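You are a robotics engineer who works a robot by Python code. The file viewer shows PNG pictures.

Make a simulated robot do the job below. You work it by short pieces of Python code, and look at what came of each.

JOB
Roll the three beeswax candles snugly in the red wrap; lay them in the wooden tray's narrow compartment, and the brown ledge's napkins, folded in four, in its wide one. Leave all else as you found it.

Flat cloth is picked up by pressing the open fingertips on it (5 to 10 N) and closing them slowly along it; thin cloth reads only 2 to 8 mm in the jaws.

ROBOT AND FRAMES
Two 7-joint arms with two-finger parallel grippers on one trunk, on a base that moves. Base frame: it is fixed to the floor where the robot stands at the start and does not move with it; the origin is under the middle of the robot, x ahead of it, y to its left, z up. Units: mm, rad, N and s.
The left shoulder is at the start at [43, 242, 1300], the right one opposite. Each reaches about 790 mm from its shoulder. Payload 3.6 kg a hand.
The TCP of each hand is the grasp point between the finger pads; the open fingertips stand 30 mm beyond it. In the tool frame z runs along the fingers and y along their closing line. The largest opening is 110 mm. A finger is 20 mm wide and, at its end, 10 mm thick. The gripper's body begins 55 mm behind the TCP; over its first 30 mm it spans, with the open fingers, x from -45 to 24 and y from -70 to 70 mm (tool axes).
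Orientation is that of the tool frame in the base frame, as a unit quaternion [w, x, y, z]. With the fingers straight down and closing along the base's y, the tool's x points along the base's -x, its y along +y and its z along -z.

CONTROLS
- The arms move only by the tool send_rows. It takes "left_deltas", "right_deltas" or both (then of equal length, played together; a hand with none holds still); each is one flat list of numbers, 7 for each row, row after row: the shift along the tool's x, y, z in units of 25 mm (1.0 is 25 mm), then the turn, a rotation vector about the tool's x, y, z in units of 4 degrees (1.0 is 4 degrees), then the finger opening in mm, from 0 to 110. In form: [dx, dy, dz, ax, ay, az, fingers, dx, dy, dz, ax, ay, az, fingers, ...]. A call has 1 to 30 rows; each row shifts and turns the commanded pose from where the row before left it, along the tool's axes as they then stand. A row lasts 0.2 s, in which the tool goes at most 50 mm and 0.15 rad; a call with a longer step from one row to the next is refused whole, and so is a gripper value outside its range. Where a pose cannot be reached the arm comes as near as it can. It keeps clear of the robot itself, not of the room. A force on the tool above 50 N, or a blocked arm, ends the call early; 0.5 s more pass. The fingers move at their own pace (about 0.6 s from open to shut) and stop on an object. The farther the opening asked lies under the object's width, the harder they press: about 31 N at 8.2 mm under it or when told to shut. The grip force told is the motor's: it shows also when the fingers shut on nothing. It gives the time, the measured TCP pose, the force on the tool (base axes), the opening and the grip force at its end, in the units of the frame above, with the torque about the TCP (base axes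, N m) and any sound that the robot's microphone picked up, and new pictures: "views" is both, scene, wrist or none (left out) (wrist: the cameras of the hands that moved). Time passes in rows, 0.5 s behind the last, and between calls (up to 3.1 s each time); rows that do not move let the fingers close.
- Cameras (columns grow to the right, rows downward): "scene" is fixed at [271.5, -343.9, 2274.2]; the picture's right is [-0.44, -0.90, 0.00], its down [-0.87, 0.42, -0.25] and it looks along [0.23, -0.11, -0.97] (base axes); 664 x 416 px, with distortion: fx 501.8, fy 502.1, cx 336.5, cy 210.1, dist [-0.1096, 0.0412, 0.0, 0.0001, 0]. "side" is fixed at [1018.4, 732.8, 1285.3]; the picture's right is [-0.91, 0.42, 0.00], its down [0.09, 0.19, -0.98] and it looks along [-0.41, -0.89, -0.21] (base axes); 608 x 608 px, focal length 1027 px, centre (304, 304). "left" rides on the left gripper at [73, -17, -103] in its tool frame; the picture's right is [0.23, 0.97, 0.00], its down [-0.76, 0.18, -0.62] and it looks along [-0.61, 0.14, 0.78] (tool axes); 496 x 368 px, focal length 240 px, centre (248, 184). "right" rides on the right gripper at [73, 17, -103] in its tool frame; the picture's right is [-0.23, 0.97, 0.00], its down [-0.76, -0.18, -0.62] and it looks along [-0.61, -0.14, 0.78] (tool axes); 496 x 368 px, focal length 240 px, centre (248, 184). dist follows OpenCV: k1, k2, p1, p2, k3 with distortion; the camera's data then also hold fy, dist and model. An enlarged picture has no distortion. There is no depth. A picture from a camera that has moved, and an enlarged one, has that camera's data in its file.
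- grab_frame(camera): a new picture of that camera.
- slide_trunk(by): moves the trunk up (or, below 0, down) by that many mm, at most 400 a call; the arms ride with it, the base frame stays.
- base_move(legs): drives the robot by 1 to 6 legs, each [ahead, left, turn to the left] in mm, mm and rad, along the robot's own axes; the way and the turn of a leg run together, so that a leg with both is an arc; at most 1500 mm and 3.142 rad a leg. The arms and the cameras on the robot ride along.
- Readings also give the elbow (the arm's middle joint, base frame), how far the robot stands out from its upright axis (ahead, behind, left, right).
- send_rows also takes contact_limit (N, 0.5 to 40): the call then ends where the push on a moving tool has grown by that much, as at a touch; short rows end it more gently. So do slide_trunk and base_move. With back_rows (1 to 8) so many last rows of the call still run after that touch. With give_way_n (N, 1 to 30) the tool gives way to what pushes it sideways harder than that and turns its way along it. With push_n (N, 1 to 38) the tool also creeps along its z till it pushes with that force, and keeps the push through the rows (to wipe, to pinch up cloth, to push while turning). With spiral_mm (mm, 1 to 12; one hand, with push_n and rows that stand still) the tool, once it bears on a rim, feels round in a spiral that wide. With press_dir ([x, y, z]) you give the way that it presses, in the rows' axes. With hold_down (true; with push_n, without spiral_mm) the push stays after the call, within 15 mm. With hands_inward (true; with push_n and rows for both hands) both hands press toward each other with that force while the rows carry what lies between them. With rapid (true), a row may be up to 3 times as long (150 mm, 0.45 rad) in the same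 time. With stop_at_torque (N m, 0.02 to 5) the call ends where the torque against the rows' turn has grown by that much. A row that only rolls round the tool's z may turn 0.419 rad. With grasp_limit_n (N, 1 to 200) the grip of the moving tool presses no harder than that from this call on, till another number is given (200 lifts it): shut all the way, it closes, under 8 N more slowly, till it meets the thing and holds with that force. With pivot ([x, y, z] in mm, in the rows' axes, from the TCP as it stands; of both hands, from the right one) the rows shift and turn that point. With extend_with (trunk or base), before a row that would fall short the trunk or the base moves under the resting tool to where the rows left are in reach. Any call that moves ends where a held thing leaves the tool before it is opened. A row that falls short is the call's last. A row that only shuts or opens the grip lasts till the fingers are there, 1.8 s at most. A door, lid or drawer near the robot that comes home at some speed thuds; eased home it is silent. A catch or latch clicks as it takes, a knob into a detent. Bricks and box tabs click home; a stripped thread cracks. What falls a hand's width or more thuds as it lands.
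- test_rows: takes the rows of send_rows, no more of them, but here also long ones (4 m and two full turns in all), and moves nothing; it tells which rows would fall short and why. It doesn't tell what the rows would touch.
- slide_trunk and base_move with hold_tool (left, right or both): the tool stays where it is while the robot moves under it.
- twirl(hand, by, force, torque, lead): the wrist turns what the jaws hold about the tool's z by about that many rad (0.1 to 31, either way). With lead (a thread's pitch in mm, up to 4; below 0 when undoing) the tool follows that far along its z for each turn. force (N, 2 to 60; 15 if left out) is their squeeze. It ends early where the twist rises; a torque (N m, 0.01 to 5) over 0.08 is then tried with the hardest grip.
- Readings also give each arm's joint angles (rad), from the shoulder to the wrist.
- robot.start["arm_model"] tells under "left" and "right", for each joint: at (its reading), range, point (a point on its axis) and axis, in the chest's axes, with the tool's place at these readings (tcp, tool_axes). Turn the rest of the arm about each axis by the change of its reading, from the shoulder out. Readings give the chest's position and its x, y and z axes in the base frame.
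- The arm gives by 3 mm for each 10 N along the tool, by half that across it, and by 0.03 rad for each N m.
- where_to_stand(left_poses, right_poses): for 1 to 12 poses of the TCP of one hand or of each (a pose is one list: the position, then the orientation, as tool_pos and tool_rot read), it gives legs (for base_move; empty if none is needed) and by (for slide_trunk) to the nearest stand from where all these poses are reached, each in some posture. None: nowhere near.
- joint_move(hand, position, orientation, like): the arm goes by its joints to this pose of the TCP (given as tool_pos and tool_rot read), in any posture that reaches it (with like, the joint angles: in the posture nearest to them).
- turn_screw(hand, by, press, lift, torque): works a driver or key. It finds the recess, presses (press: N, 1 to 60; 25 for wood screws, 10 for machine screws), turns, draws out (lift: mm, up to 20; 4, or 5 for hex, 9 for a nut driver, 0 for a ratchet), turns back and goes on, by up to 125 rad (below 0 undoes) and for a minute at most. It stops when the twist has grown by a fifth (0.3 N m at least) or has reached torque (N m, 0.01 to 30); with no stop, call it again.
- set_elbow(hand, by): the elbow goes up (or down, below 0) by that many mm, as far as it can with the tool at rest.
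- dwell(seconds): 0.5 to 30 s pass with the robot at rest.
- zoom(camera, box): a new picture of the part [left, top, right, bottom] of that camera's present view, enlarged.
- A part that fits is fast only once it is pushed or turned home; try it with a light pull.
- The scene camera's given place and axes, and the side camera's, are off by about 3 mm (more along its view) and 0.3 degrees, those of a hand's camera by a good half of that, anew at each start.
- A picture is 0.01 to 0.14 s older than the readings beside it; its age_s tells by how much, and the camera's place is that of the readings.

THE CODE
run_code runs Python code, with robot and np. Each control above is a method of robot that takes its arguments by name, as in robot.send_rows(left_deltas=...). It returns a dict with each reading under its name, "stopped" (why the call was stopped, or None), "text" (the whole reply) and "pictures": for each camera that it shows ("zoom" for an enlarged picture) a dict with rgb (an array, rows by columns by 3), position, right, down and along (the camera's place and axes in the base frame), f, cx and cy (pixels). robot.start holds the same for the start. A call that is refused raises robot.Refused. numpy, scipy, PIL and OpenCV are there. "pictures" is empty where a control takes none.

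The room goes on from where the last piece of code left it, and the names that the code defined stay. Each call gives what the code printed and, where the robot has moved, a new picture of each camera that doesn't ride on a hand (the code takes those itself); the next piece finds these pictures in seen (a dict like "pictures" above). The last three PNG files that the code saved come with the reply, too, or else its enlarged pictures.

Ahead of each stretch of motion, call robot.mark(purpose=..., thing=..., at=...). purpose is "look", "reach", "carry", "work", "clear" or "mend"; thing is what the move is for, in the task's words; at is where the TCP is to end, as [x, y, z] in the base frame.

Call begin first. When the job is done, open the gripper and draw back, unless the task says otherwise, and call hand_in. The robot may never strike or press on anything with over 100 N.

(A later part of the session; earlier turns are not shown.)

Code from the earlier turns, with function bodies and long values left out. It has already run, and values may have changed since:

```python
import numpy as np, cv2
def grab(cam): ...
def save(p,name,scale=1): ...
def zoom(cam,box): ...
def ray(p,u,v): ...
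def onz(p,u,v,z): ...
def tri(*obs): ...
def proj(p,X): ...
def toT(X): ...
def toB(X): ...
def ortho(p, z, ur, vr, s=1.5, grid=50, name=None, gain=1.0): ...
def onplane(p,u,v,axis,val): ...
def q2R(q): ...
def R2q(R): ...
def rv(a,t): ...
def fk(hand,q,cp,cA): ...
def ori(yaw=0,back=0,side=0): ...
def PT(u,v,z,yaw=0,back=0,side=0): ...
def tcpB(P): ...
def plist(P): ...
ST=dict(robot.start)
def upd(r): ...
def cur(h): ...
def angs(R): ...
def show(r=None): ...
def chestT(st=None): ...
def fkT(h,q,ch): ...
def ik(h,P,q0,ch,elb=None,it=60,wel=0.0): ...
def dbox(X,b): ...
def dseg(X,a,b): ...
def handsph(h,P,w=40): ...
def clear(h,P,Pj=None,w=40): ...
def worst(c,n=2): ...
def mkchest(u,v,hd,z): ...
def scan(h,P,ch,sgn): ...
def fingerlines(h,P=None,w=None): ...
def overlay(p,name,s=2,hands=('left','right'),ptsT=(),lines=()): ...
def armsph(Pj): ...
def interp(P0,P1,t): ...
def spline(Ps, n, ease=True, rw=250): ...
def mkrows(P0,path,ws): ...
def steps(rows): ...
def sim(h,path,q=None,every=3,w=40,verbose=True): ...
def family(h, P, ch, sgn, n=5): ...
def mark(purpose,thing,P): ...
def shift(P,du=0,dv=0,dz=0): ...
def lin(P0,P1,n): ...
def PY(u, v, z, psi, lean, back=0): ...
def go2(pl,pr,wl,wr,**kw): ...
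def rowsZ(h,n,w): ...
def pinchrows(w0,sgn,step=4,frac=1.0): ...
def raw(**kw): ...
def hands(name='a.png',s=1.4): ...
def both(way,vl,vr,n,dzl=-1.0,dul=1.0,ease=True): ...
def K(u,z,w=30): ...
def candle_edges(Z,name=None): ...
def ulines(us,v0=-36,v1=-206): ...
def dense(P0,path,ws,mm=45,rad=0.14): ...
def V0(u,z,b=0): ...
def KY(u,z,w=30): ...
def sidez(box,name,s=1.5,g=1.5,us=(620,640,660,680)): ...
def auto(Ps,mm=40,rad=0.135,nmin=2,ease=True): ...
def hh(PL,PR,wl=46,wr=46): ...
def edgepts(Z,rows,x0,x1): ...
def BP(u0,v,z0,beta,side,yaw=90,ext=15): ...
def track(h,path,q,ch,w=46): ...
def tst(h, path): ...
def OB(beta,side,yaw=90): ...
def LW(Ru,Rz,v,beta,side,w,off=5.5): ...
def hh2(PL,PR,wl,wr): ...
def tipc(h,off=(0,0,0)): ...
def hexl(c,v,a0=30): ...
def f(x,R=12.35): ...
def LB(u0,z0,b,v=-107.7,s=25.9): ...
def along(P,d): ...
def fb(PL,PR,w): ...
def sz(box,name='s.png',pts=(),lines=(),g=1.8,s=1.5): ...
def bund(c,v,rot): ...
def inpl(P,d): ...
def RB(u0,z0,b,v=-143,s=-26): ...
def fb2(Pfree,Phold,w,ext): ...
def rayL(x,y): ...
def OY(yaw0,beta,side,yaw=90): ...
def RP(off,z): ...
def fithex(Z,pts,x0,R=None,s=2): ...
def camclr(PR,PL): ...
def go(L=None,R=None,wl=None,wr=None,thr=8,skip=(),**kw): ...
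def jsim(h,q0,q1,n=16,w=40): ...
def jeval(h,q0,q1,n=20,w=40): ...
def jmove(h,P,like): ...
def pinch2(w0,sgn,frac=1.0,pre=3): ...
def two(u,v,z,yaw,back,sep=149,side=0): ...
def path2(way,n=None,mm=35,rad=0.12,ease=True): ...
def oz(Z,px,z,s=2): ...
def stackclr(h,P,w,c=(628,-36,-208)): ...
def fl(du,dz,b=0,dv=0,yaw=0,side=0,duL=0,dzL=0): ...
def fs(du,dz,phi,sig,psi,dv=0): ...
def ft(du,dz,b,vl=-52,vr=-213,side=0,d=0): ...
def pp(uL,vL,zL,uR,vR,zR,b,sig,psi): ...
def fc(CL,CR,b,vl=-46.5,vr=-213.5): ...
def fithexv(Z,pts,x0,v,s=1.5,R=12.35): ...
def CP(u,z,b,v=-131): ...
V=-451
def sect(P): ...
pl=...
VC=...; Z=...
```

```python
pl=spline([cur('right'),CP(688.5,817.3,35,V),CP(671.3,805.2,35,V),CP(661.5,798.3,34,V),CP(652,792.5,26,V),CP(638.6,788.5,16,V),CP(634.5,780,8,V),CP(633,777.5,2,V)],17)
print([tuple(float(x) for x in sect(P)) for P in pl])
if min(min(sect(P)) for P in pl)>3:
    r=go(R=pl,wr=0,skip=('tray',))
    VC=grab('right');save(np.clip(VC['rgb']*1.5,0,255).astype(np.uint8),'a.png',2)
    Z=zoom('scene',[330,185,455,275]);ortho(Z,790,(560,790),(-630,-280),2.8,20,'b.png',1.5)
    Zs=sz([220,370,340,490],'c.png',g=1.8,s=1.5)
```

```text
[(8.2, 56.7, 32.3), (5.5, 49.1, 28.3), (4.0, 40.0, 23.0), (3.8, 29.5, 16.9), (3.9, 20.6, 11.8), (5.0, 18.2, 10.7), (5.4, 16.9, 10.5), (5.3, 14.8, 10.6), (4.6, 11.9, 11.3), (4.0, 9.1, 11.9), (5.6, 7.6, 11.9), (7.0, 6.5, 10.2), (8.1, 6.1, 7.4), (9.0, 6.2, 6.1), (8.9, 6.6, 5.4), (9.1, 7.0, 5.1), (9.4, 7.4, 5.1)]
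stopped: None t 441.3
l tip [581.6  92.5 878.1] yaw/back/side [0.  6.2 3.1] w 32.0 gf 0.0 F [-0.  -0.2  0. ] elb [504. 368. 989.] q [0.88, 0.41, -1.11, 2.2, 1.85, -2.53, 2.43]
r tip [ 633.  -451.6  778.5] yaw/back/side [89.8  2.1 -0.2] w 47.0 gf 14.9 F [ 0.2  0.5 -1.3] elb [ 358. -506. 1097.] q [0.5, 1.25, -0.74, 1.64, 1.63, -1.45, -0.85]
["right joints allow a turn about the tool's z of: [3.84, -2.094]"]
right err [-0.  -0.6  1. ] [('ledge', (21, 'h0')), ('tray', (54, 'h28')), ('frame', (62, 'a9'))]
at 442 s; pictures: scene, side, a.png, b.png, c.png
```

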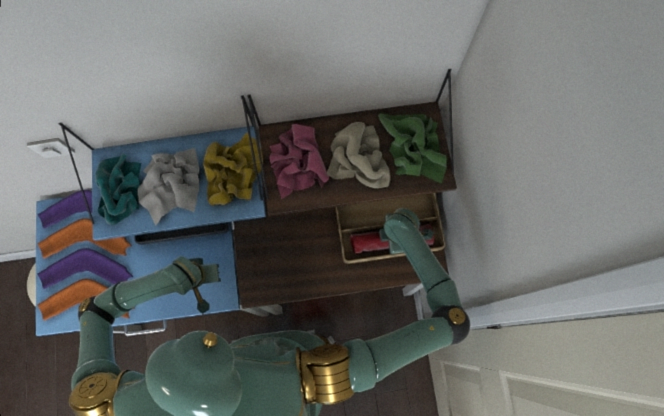

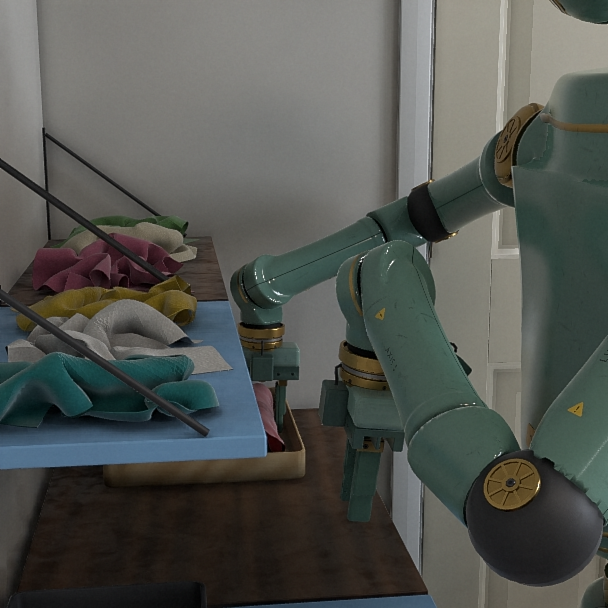

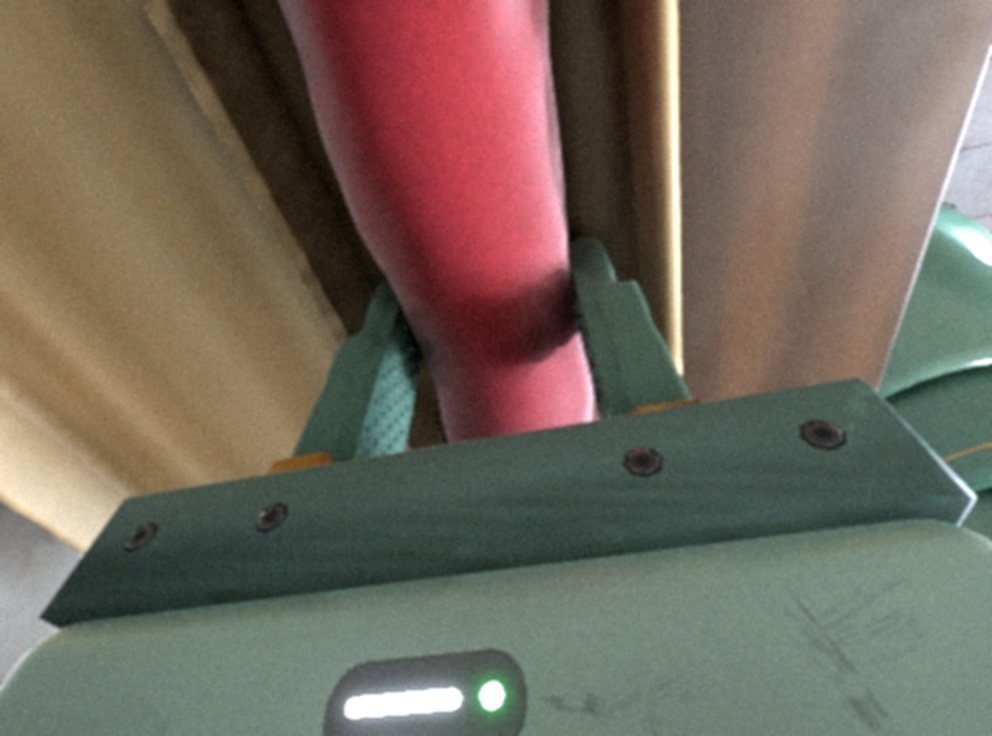

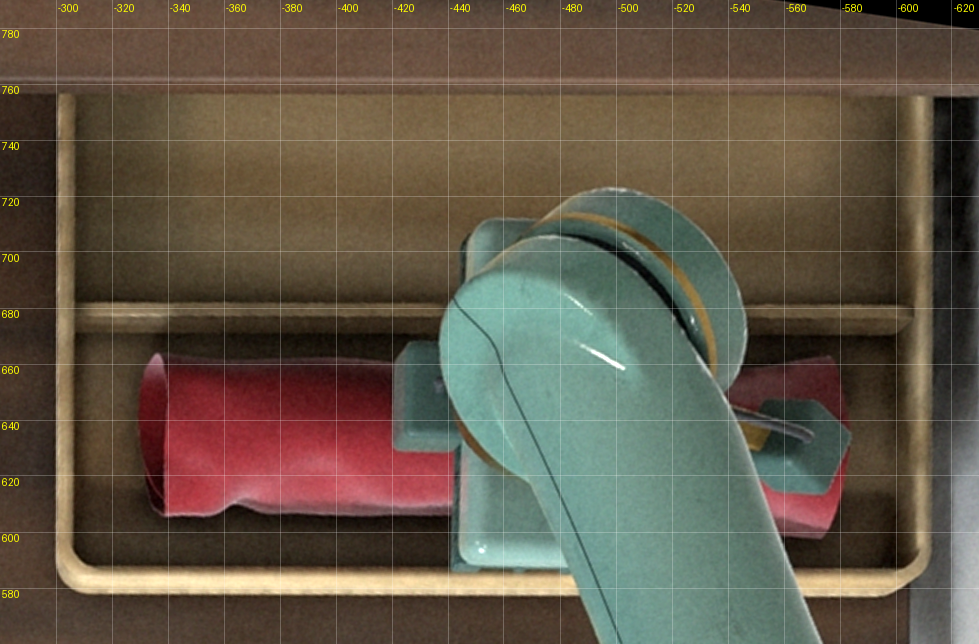

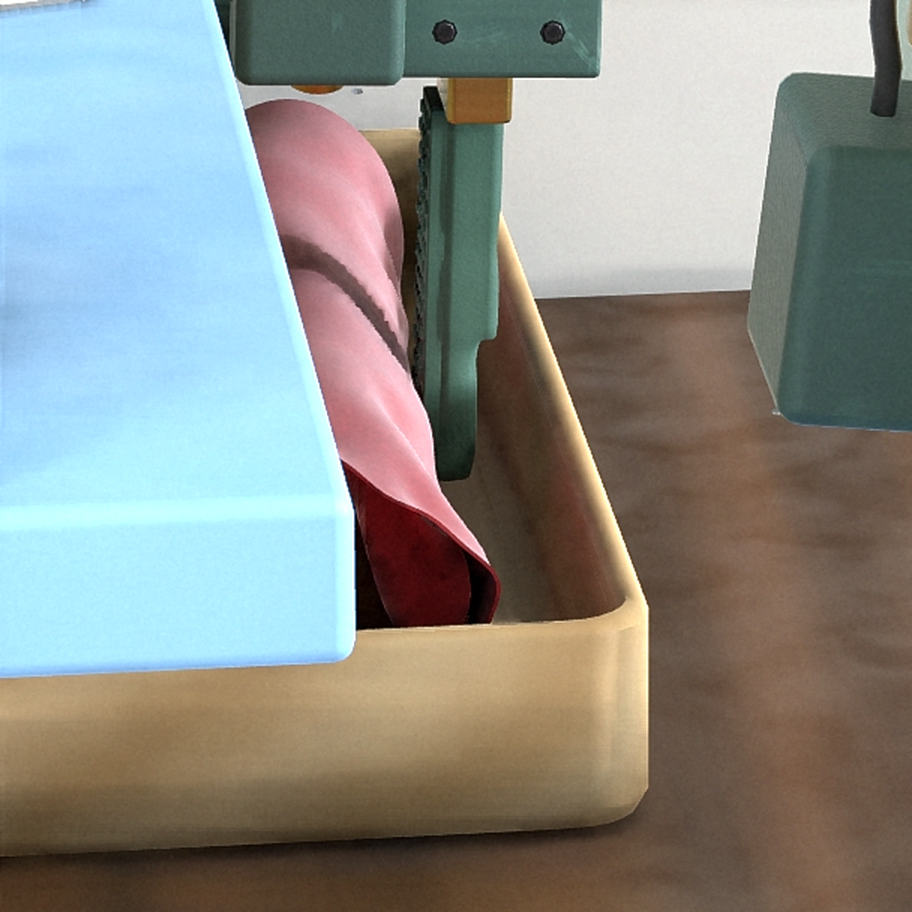

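```python
pl=[CP(632.3,776,1.2,V),CP(631.6,774.5,0.6,V)]+[CP(631.5,z,0.5,V) for z in np.arange(773.5,764,-1)]
r=go(R=pl,wr=0,skip=('tray',),contact_limit=1.8)
print(toT(ST['right_torque']).round(3).tolist())
Zs=sz([220,370,340,490],'c.png',g=1.8,s=1.5)
```

```text
stopped: stopped in row 6 (right hand): the force on the tool changed by as much as was asked; the commanded pose now lies on the row's line, as far along as the tool got t 443.4
l tip [581.5  92.6 878.1] yaw/back/side [0.  6.2 3.1] w 32.0 gf 0.2 F [-0.1 -0.3 -0.1] elb [504. 368. 989.] q [0.88, 0.41, -1.11, 2.2, 1.85, -2.53, 2.43]
r tip [ 632.2 -451.   773.2] yaw/back/side [90.2  0.7  0.1] w 47.0 gf 14.8 F [ 0.4  0.7 -0.6] elb [ 362. -503. 1091.] q [0.52, 1.22, -0.75, 1.62, 1.64, -1.49, -0.85]
["right joints allow a turn about the tool's z of: [3.84, -2.094]", "stopped in row 6 (right hand): the force on the tool changed by as much as was asked; the commanded pose now lies on the row's line, as far along as the tool got"]
right err [0.7 0.  8.7] [('ledge', (19, 'h0')), ('tray', (50, 'h28')), ('frame', (65, 'a9'))]
[-0.1, 0.052, 0.0]
at 443 s; pictures: scene, side, c.png
```

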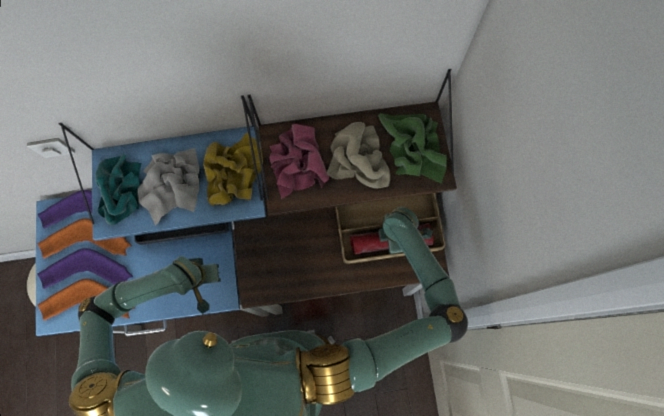

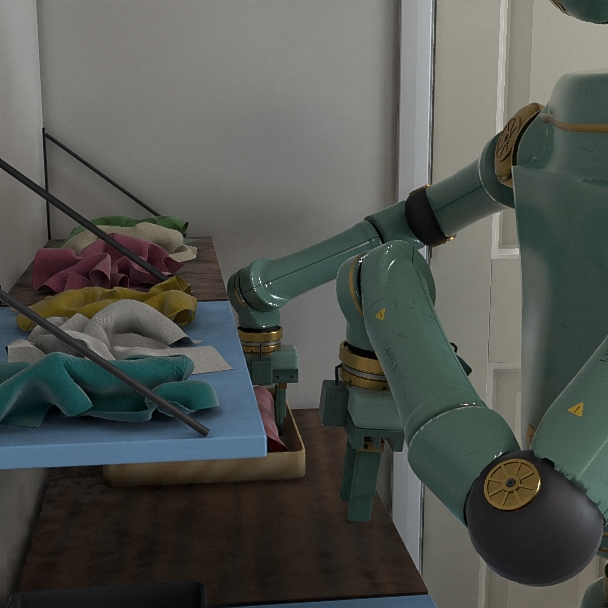

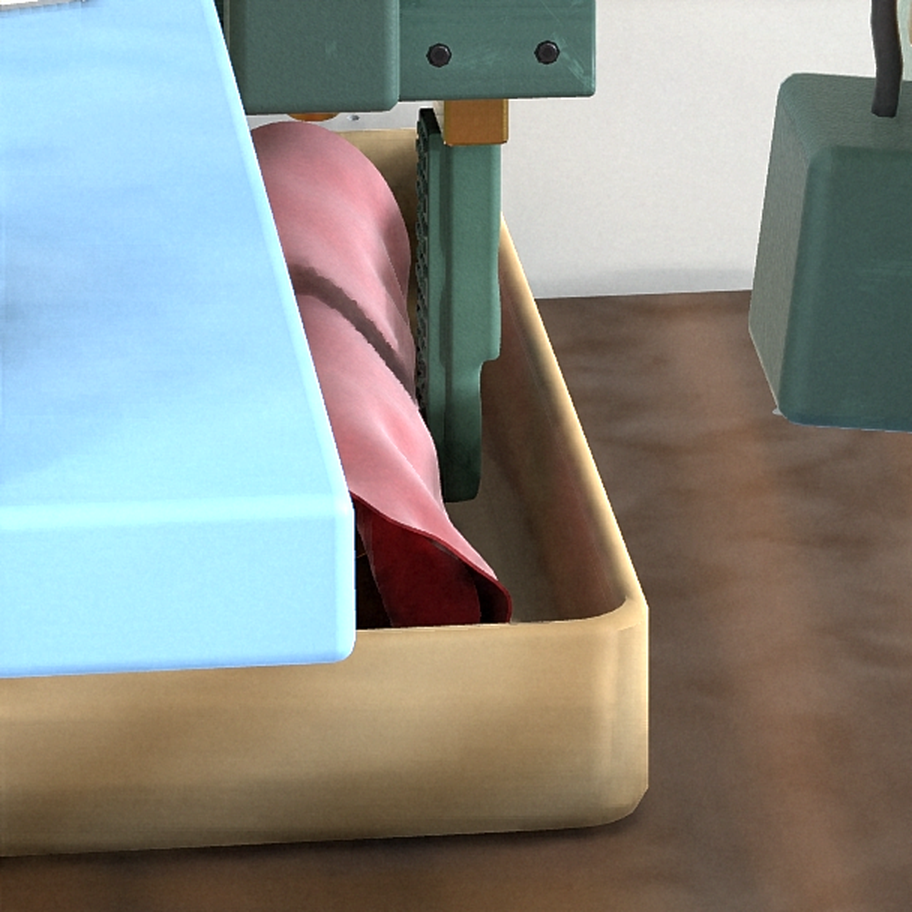

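```python
P=cur('right');G=shift(P,0,0,-0.9)
r=go(R=[G,G,G],wr=0,skip=('tray',))
print(toT(ST['right_torque']).round(3).tolist())
```

```text
stopped: None t 444.0
l tip [581.6  92.6 878.1] yaw/back/side [0.  6.2 3.1] w 32.0 gf 0.0 F [-0.1 -0.3  0.1] elb [504. 368. 989.] q [0.88, 0.41, -1.11, 2.2, 1.85, -2.53, 2.43]
r tip [ 631.8 -451.   772.9] yaw/back/side [90.2  0.7  0.1] w 47.0 gf 14.3 F [0.8 0.6 1.3] elb [ 362. -503. 1091.] q [0.52, 1.22, -0.75, 1.62, 1.64, -1.48, -0.85]
["right joints allow a turn about the tool's z of: [3.84, -2.094]"]
right err [-0.4 -0.   0.6] [('ledge', (20, 'h0')), ('tray', (50, 'h28')), ('frame', (65, 'a9'))]
[-0.075, 0.039, -0.01]
at 444 s; pictures: scene, side
```

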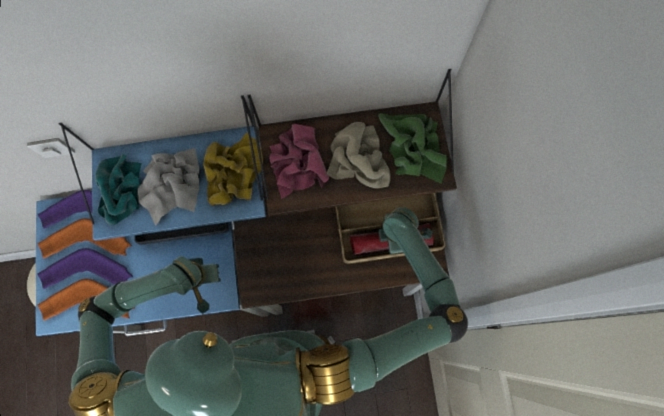

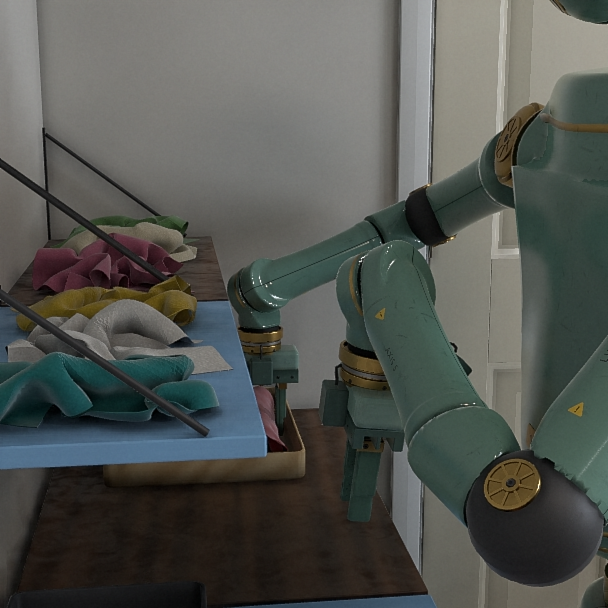

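```python
mark('clear','rolled candles',CP(625,850,5,V))
r=raw(right_deltas=[0.,0,0,0,0,0,47.]*2+[0.,0,0,0,0,0,51.]*2+[0.,0,0,0,0,0,55.5]*2)
VC=grab('right');save(np.clip(VC['rgb']*1.5,0,255).astype(np.uint8),'a.png',2)
```

```text
stopped: None t 450.8
l tip [581.6  92.6 878.1] yaw/back/side [0.  6.2 3.1] w 32.0 gf 0.1 F [-0.  -0.3  0. ] elb [504. 368. 989.] q [0.88, 0.41, -1.11, 2.2, 1.85, -2.53, 2.43]
r tip [ 631.9 -451.5  772.3] yaw/back/side [90.2  0.5  0.1] w 55.8 gf 0.0 F [0.2 0.2 0.3] elb [ 362. -502. 1091.] q [0.52, 1.22, -0.75, 1.61, 1.64, -1.49, -0.85]
[]
at 451 s; pictures: scene, side, a.png
```

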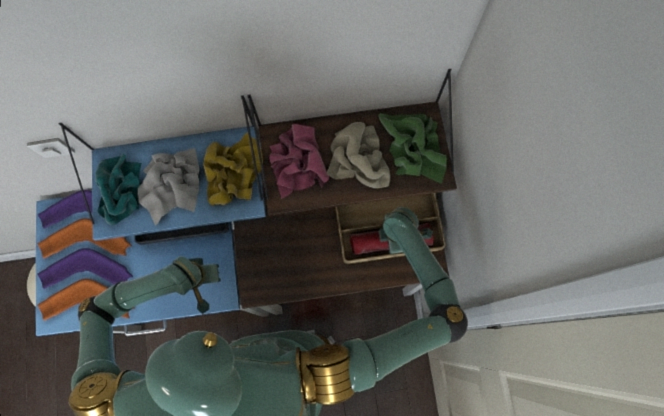

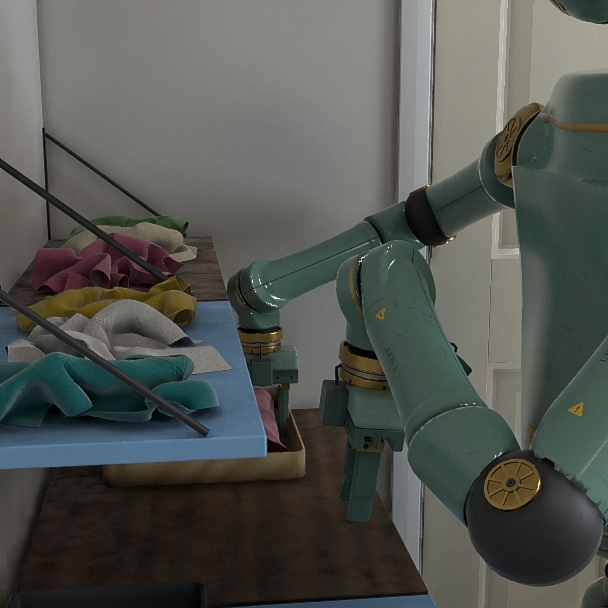

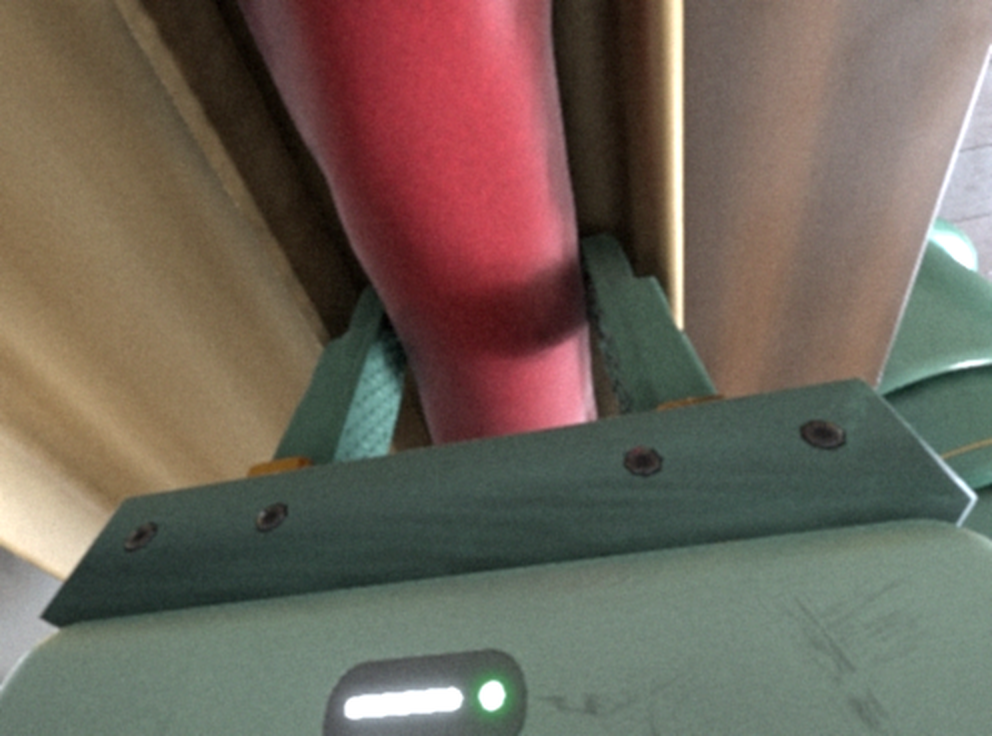

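```python
pl=[CP(632,777,0.8,V),CP(632,783,1.2,V),CP(632,790,1.8,V),CP(632,800,2.5,V),CP(632,814,3.5,V),CP(631,832,4.5,V),CP(622,852,5,V),CP(605,872,5,V),CP(592,885,5,V)]
r=go(R=pl,wr=[55.5,55.5,62,62,68,68,68,68,68],skip=('tray',),grasp_limit_n=200)
VC=grab('right');save(np.clip(VC['rgb']*1.5,0,255).astype(np.uint8),'a.png',2)
Z=zoom('scene',[330,185,455,275]);ortho(Z,790,(560,790),(-630,-280),2.8,20,'b.png',1.5)
Zs=sz([220,370,340,490],'c.png',g=1.8,s=1.5)
```

```text
stopped: None t 453.1
l tip [581.5  92.6 878. ] yaw/back/side [0.  6.2 3.1] w 32.0 gf 0.0 F [-0.  -0.3  0. ] elb [504. 368. 989.] q [0.88, 0.41, -1.11, 2.2, 1.85, -2.53, 2.43]
r tip [ 591.9 -450.9  885. ] yaw/back/side [90.   4.9 -0.1] w 67.8 gf 0.1 F [-0.2  0.6  0.2] elb [ 315. -528. 1211.] q [0.47, 1.64, -0.7, 1.99, 1.82, -1.33, -0.78]
["right joints allow a turn about the tool's z of: [3.665, -2.094]"]
right err [-0.1  0.1  0. ] [('frame', (42, 'a9')), ('ledge', (46, 'h8')), ('wallR', (51, 'a9'))]
at 453 s; pictures: scene, side, a.png, b.png, c.png
```

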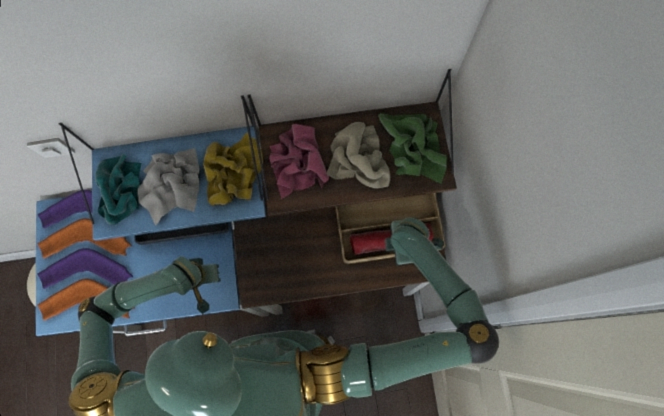

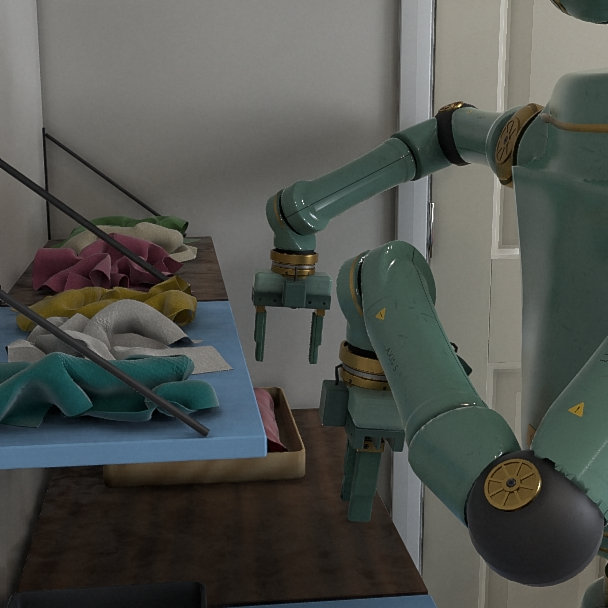

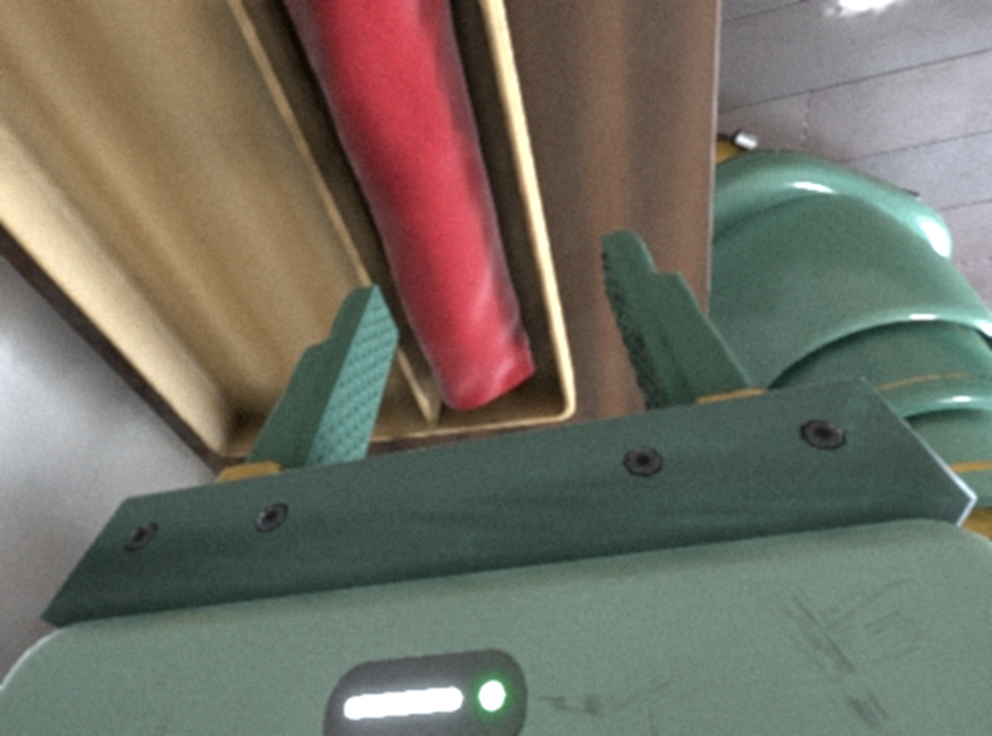

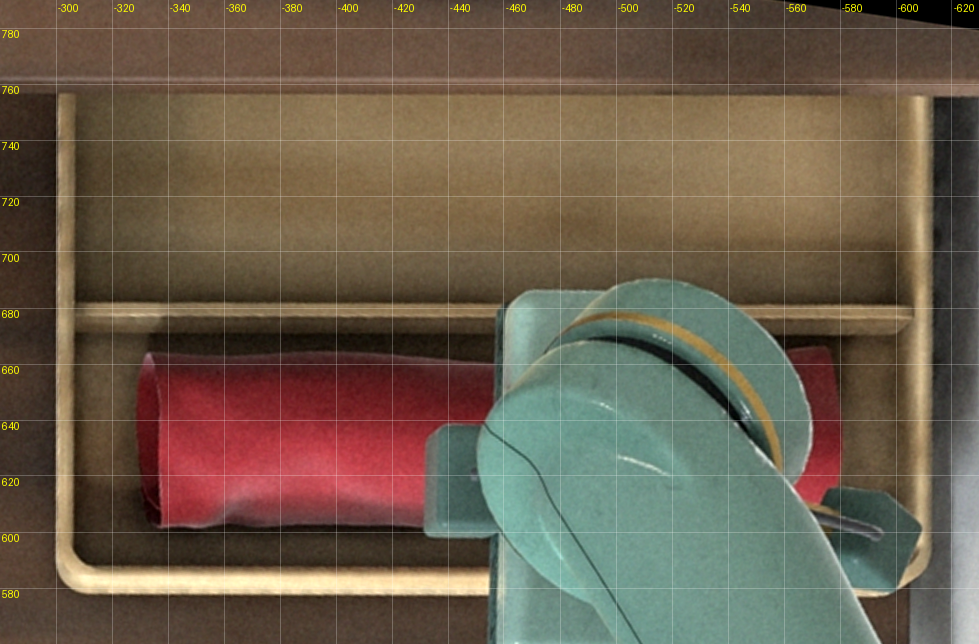

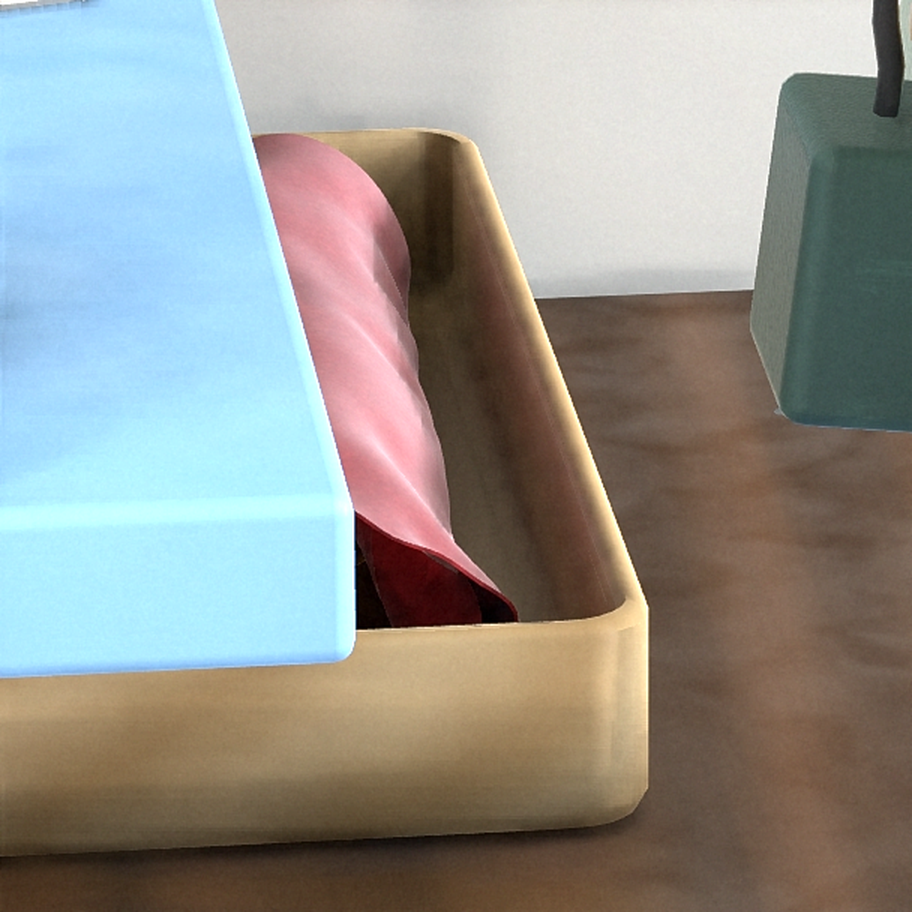

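```python
Z=zoom('scene',[255,100,465,215]);ortho(Z,1065,(670,950),(-625,-105),1.9,20,'a.png',1.4)
for nm,box,vr in(('b.png',[262,115,338,205],(-300,-130)),('c.png',[322,112,398,198],(-460,-290))):
    Zn=zoom('scene',box);ortho(Zn,1065,(700,920),vr,4.2,20,nm,1.4)
print(Zn['rgb'].shape)
```

```text
(415, 664, 3)
at 453 s; pictures: a.png, b.png, c.png
```

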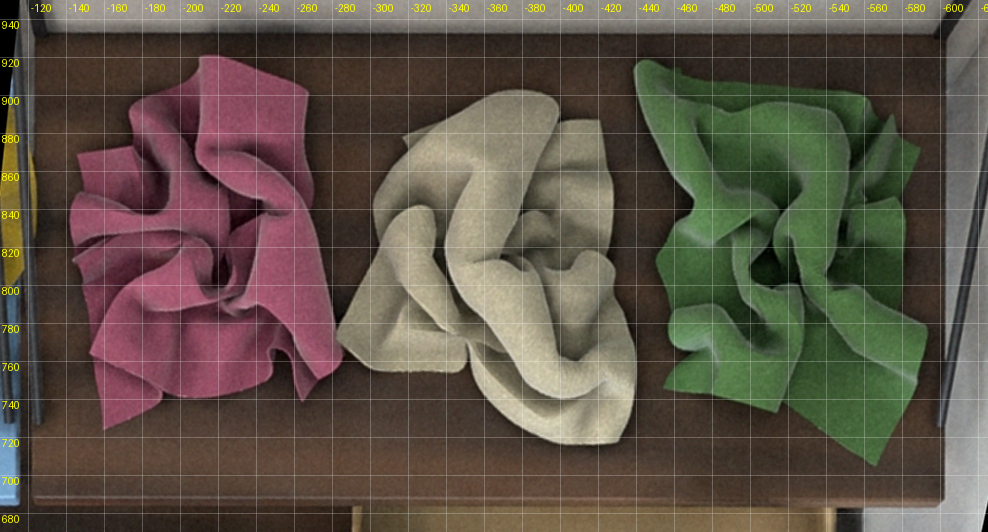

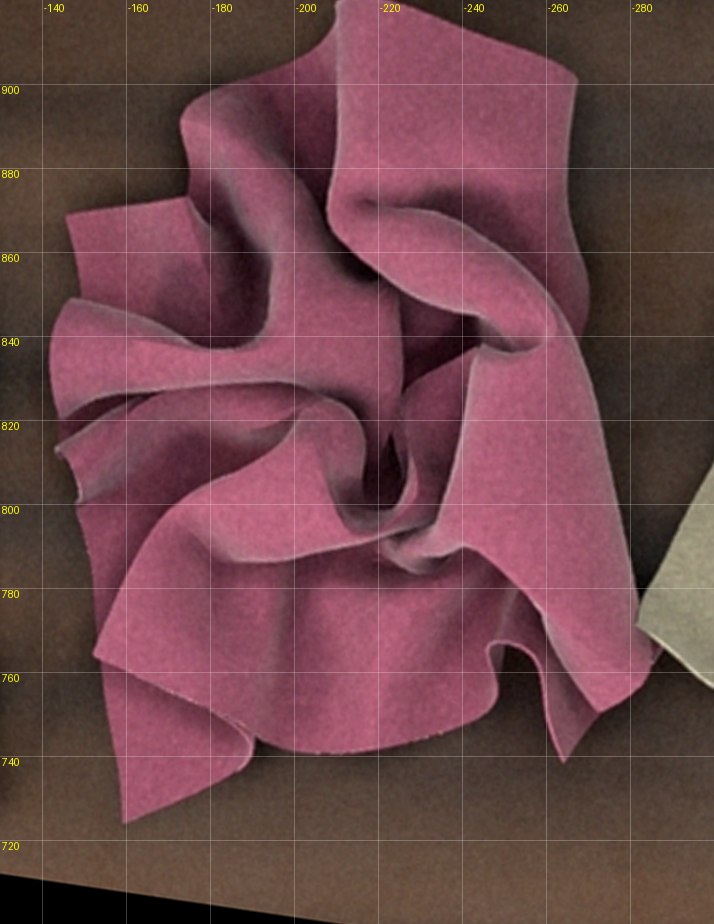

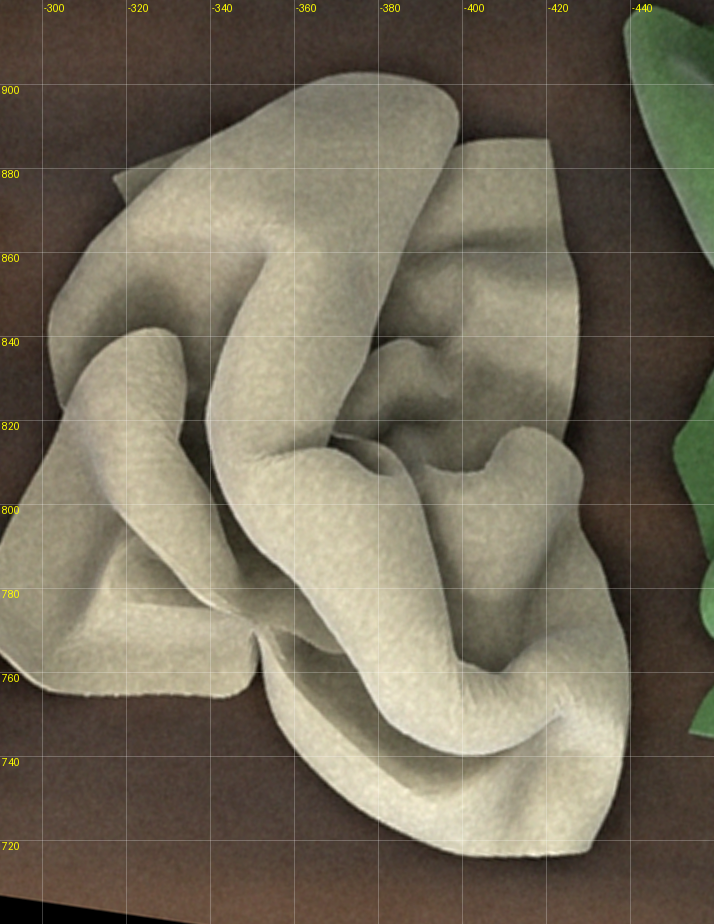

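```python
print(chestT()); print(robot.start['chest position'],robot.start['chest axes'])
print([l for l in r['text'].split('\n') if l.startswith(('trunk','robot','stands','chest'))]);print([k for k in ST])
Zn=zoom('scene',[385,105,460,192]);ortho(Zn,1065,(690,930),(-610,-430),3.8,20,'a.png',1.4)
Zs=sz([20,205,220,305],'b.png',g=1.7,s=1.7)
```

```text
(array([ 275.6,   25.1, 1201.6]), array([[ 1. ,  0. , -0.1],
       [-0. ,  1. ,  0. ],
       [ 0.1, -0. ,  1. ]]))
[23.9, -0.3, 1300.7] [[0.9979, 0.0, -0.0651], [0.0, 1.0, 0.0002], [0.0651, -0.0002, 0.9979]]
['trunk travel left (down, up): [-315.0, 448.0]', 'robot x, y, heading: [221.8, -46.1, -0.306]', 'stands out: [410.0, 300.0, 410.0, 620.0]', 'chest position: [270.3, -59.4, 1201.6]', 'chest axes: [[0.9448, -0.2987, -0.1348], [0.3014, 0.9535, 0.0002], [0.1284, -0.0408, 0.9909]]']
['stopped', 'text', 'time', 'left_tool_pos', 'left_tool_rot', 'left_force', 'left_torque', 'left_grip_width', 'left_finger_force', 'left_joint angles', 'left_elbow', 'right_tool_pos', 'right_tool_rot', 'right_force', 'right_torque', 'right_grip_width', 'right_finger_force', 'right_joint angles', 'right_elbow', 'trunk travel left (down, up)', 'robot x, y, heading', 'stands out', 'chest position', 'chest axes', 'pictures', 'arm_model', 'the right hand was carried 14.0 mm aside', "left joints allow a turn about the tool's z of", "right joints allow a turn about the tool's z of", 'stopped in row 4 (right hand)', 'left_mean force', 'right_mean force', 'stopped in row 7 (right hand)', 'stopped in row 9 (right hand)', 'stopped in row 5 (right hand)', 'stopped in row 3 (left hand)', 'stopped in row 8 (left hand)', 'stopped in row 6 (right hand)']
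at 453 s; pictures: a.png, b.png
```

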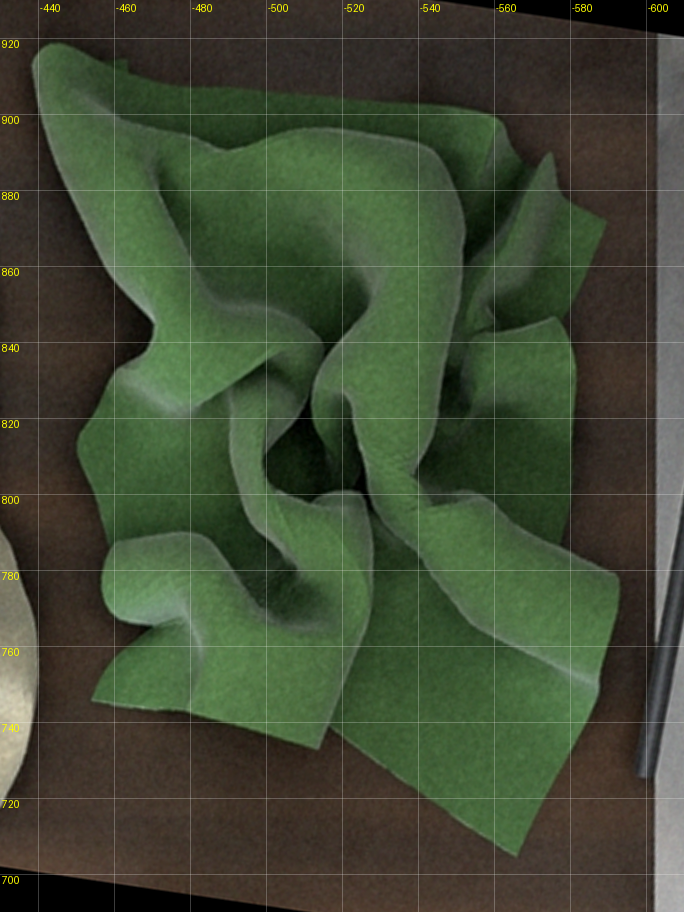

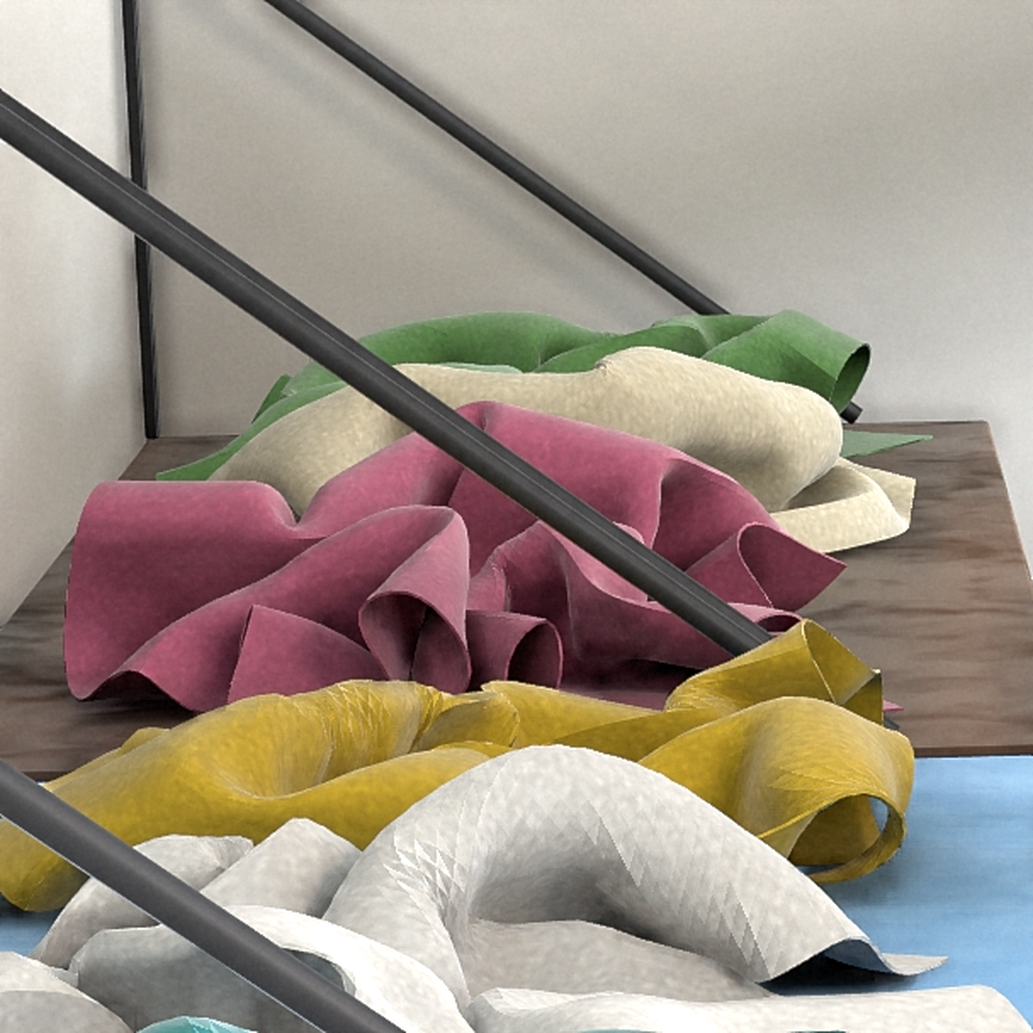

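```python
B0=toT(np.array(ST['robot x, y, heading'][:2]+[0]));print(B0)
def chestAt(u,v,hd,z):
    off=max(0,23.9+(1300.7-z)*0.265);pt=np.radians(max(0,3.73+(1300.7-z)*0.0443));Rz=rv([0,0,1],np.radians(hd))
    return np.array([u,v,z])+Rz@np.array([off,0,0]),(Rz@rv([0,1,0],pt)).T
print(chestAt(B0[0],B0[1],0,1201.6)[0],chestAt(B0[0],B0[1],0,1201.6)[1].round(3).tolist(),chestT()[1].round(3).tolist())
def HZ(az,lean,yaw=0): return rv([0,0,1],-np.radians(az))@OB(lean,0,yaw)
def reach(h,P,ch):
    best=None
    for q0 in([0.8,0.2,-1.3,1.5,0.8,-1.4,1.8],[1.3,0.,-1.5,1.0,1.0,-1.4,1.0],[0.8,0.2,-1.3,1.5,0.8,-1.0,0.]):
        q,e,Pj=ik(h,P,np.array(q0),ch,it=80)
        if best is None or e<best[1]:best=(q,e,Pj)
        if e<0.5:break
    return best
KP={'pinkL':(np.array([742,-162,1056.]),HZ(40,28)),'beigeL':(np.array([775,-290,1058.]),HZ(50,42)),'greenL':(np.array([755,-460,1058.]),HZ(55,45)),'trayL':(np.array([838,-335,785.]),OB(42,22,-90))}
for (u,v,hd) in((225,23,0),(225,23,-15),(225,-40,-15),(225,-40,-25),(225,-90,-20)):
    for z in(1200,1300):
        ch=chestAt(u,v,hd,z);out=[]
        for k,P in KP.items():
            q,e,Pj=reach('left',P,ch);out.append('%s e%.0f q2 %.2f q4 %.2f'%(k,e,q[1],q[3]))
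        print((u,v,hd,z),' | '.join(out))
```

```text
[225.4  23.1   0. ]
[ 275.5   23.1 1201.6] [[0.99, 0.0, -0.141], [0.0, 1.0, 0.0], [0.141, 0.0, 0.99]] [[0.991, 0.001, -0.135], [-0.001, 1.0, 0.0], [0.135, -0.0, 0.991]]
(225, 23, 0, 1200) pinkL e0 q2 -0.26 q4 1.27 | beigeL e118 q2 -0.29 q4 1.14 | greenL e254 q2 -0.36 q4 0.90 | trayL e189 q2 -0.33 q4 0.75
(225, 23, 0, 1300) pinkL e0 q2 -0.23 q4 1.14 | beigeL e89 q2 -0.40 q4 0.84 | greenL e340 q2 -0.34 q4 1.10 | trayL e265 q2 -0.36 q4 0.64
(225, 23, -15, 1200) pinkL e0 q2 0.10 q4 1.61 | beigeL e0 q2 -0.14 q4 1.20 | greenL e207 q2 -0.31 q4 1.09 | trayL e140 q2 -0.27 q4 0.84
(225, 23, -15, 1300) pinkL e0 q2 0.13 q4 1.50 | beigeL e0 q2 -0.15 q4 1.00 | greenL e466 q2 -0.40 q4 0.16 | trayL e140 q2 -0.33 q4 0.48
(225, -40, -15, 1200) pinkL e0 q2 0.30 q4 1.83 | beigeL e0 q2 0.07 q4 1.49 | greenL e130 q2 -0.37 q4 0.70 | trayL e75 q2 -0.26 q4 0.88
(225, -40, -15, 1300) pinkL e0 q2 0.33 q4 1.72 | beigeL e0 q2 0.08 q4 1.33 | greenL e122 q2 -0.34 q4 1.02 | trayL e92 q2 -0.29 q4 0.46
(225, -40, -25, 1200) pinkL e0 q2 0.55 q4 2.02 | beigeL e0 q2 0.31 q4 1.71 | greenL e0 q2 -0.19 q4 0.99 | trayL e0 q2 -0.02 q4 0.84
(225, -40, -25, 1300) pinkL e0 q2 0.57 q4 1.91 | beigeL e0 q2 0.32 q4 1.56 | greenL e0 q2 -0.26 q4 0.71 | trayL e55 q2 -0.15 q4 0.49
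(225, -90, -20, 1200) pinkL e0 q2 0.59 q4 2.05 | beigeL e0 q2 0.34 q4 1.78 | greenL e0 q2 -0.15 q4 1.16 | trayL e0 q2 0.03 q4 0.99
(225, -90, -20, 1300) pinkL e0 q2 0.61 q4 1.95 | beigeL e0 q2 0.36 q4 1.63 | greenL e0 q2 -0.17 q4 0.94 | trayL e36 q2 -0.28 q4 0.25
at 453 s; pictures: none, as the robot has not moved
```

```python
Zp=zoom('scene',[262,115,338,205])
def tri2(sc,px,Zside,s,zpl=1065,Zsc=None):
    o1=toT(np.array((Zsc or Zp)['position']));d1=np.array([sc[0],sc[1],zpl])-o1;d1/=np.linalg.norm(d1)
    o2,d2=ray(Zside,px[0]/s,px[1]/s);o2=toT(o2);d2=toT(d2);d2=d2/np.linalg.norm(d2)
    t=np.linalg.lstsq(np.c_[d1,-d2],o2-o1,rcond=None)[0];A=o1+t[0]*d1;B=o2+t[1]*d2
    return ((A+B)/2).round(1),round(np.linalg.norm(A-B),1)
for nm,sc,px in(('C2',(738.5,-264),(845,562)),('pleat',(767,-250),(745,523)),('valley',(752,-247),(795,612)),('redge',(750,-273),(795,612)),('C1',(724,-159),(902,708)),('pl1',(763.5,-152.5),(775,640))):print(nm,tri2(sc,px,Zs,1.7))
GLp=(np.array([742,-162,1056.]),HZ(40,28));GRp=(np.array([758,-259,1064.]),HZ(-12,56))
AL,AR=along(GLp,-58),along(GRp,-58)
ch3=chestAt(B0[0],B0[1],0,1301)
def trackc(h,path,q,ch,w=32,every=4):
    mn={}
    for i,P in enumerate(path):
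        q,e,Pj=ik(h,P,q,ch);c=clear(h,P,Pj,w)
        for k,v in c.items():
            if k not in mn or v[0]<mn[k][0]:mn[k]=(v[0],v[1],i)
        if every and(i%every==0 or i==len(path)-1):print(i,P[0].round(),'e%.0f'%e,'elb',Pj[3].round(),np.round(q,2).tolist())
    print(h,'min',worst(mn,3));return q
L0,R0_=shift(cur('left'),0,0,100),shift(cur('right'),0,0,100)
wl_=[L0,(np.array([600,40,1070.]),HZ(20,12)),(np.array([660,-80,1112.]),HZ(38,24)),AL]
wr_=[R0_,(np.array([600,-400,1060.]),OB(12,0,65)),(np.array([655,-315,1102.]),HZ(-12,38,20)),AR]
pl=spline(wl_,18);pr=spline(wr_,18);print(steps(mkrows(R0_,pr,0)),hh2(AL,AR,32,32),hh2(GLp,GRp,26,26))
qL=trackc('left',pl,np.array(ST['left_joint angles']),ch3);qR=trackc('right',pr,np.array(ST['right_joint angles']),ch3)
```

```text
C2 (array([ 740.4, -264.1, 1064.2]), np.float64(3.1))
pleat (array([ 764.2, -250. , 1076.7]), np.float64(2.2))
valley (array([ 754.5, -247. , 1056. ]), np.float64(0.8))
redge (array([ 754.3, -273.3, 1051.1]), np.float64(0.3))
C1 (array([ 729.7, -158. , 1049.6]), np.float64(2.1))
pl1 (array([ 760.3, -152.6, 1067.7]), np.float64(4.4))
(np.float64(17.9), np.float64(0.119)) (51, 7, 23) (11, 7, 23)
0 [582.  89. 990.] e0 elb [ 489.  360. 1099.] [0.85, 0.39, -1.07, 2.12, 1.87, -2.52, 2.33]
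4 [ 593.   58. 1052.] e0 elb [ 534.  335. 1149.] [1.08, 0.31, -1.13, 2.11, 2.07, -2.58, 2.32]
8 [ 621.   -9. 1096.] e0 elb [ 547.  270. 1156.] [1.11, 0.1, -1.05, 1.97, 2.01, -2.67, 2.1]
12 [ 667.  -89. 1112.] e0 elb [ 501.  160. 1117.] [0.9, -0.28, -0.77, 1.69, 1.5, -2.68, 1.52]
16 [ 713. -137. 1109.] e0 elb [ 511.  137. 1147.] [1.0, -0.36, -0.77, 1.39, 1.15, -2.23, 1.12]
17 [ 721. -144. 1107.] e0 elb [ 513.  135. 1154.] [1.02, -0.36, -0.78, 1.34, 1.12, -2.15, 1.07]
left min [('ledge', (87, 'h5', 0)), ('rod', (106, 'h23', 17)), ('wallB', (199, 'h23', 17))]
0 [ 592. -445.  996.] e0 elb [ 301. -530. 1282.] [0.47, 1.53, -0.66, 1.94, 1.84, -1.49, -0.67]
4 [ 598. -408. 1052.] e0 elb [ 296. -531. 1300.] [0.54, 1.58, -0.59, 2.11, 1.88, -1.55, -0.2]
8 [ 622. -356. 1090.] e0 elb [ 288. -531. 1316.] [0.57, 1.64, -0.58, 2.27, 1.73, -1.27, 0.22]
12 [ 664. -306. 1102.] e0 elb [ 305. -529. 1283.] [0.56, 1.52, -0.6, 2.36, 1.29, -1.12, 0.79]
16 [ 704. -274. 1098.] e0 elb [ 327. -518. 1229.] [0.48, 1.34, -0.61, 2.35, 0.88, -1.06, 1.16]
17 [ 711. -269. 1096.] e0 elb [ 330. -514. 1217.] [0.47, 1.3, -0.61, 2.34, 0.81, -1.06, 1.22]
right min [('frame', (45, 'a9', 12)), ('wallR', (49, 'a9', 3)), ('ledge', (61, 'h7', 0))]
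at 453 s; pictures: 876_zoom.png
```

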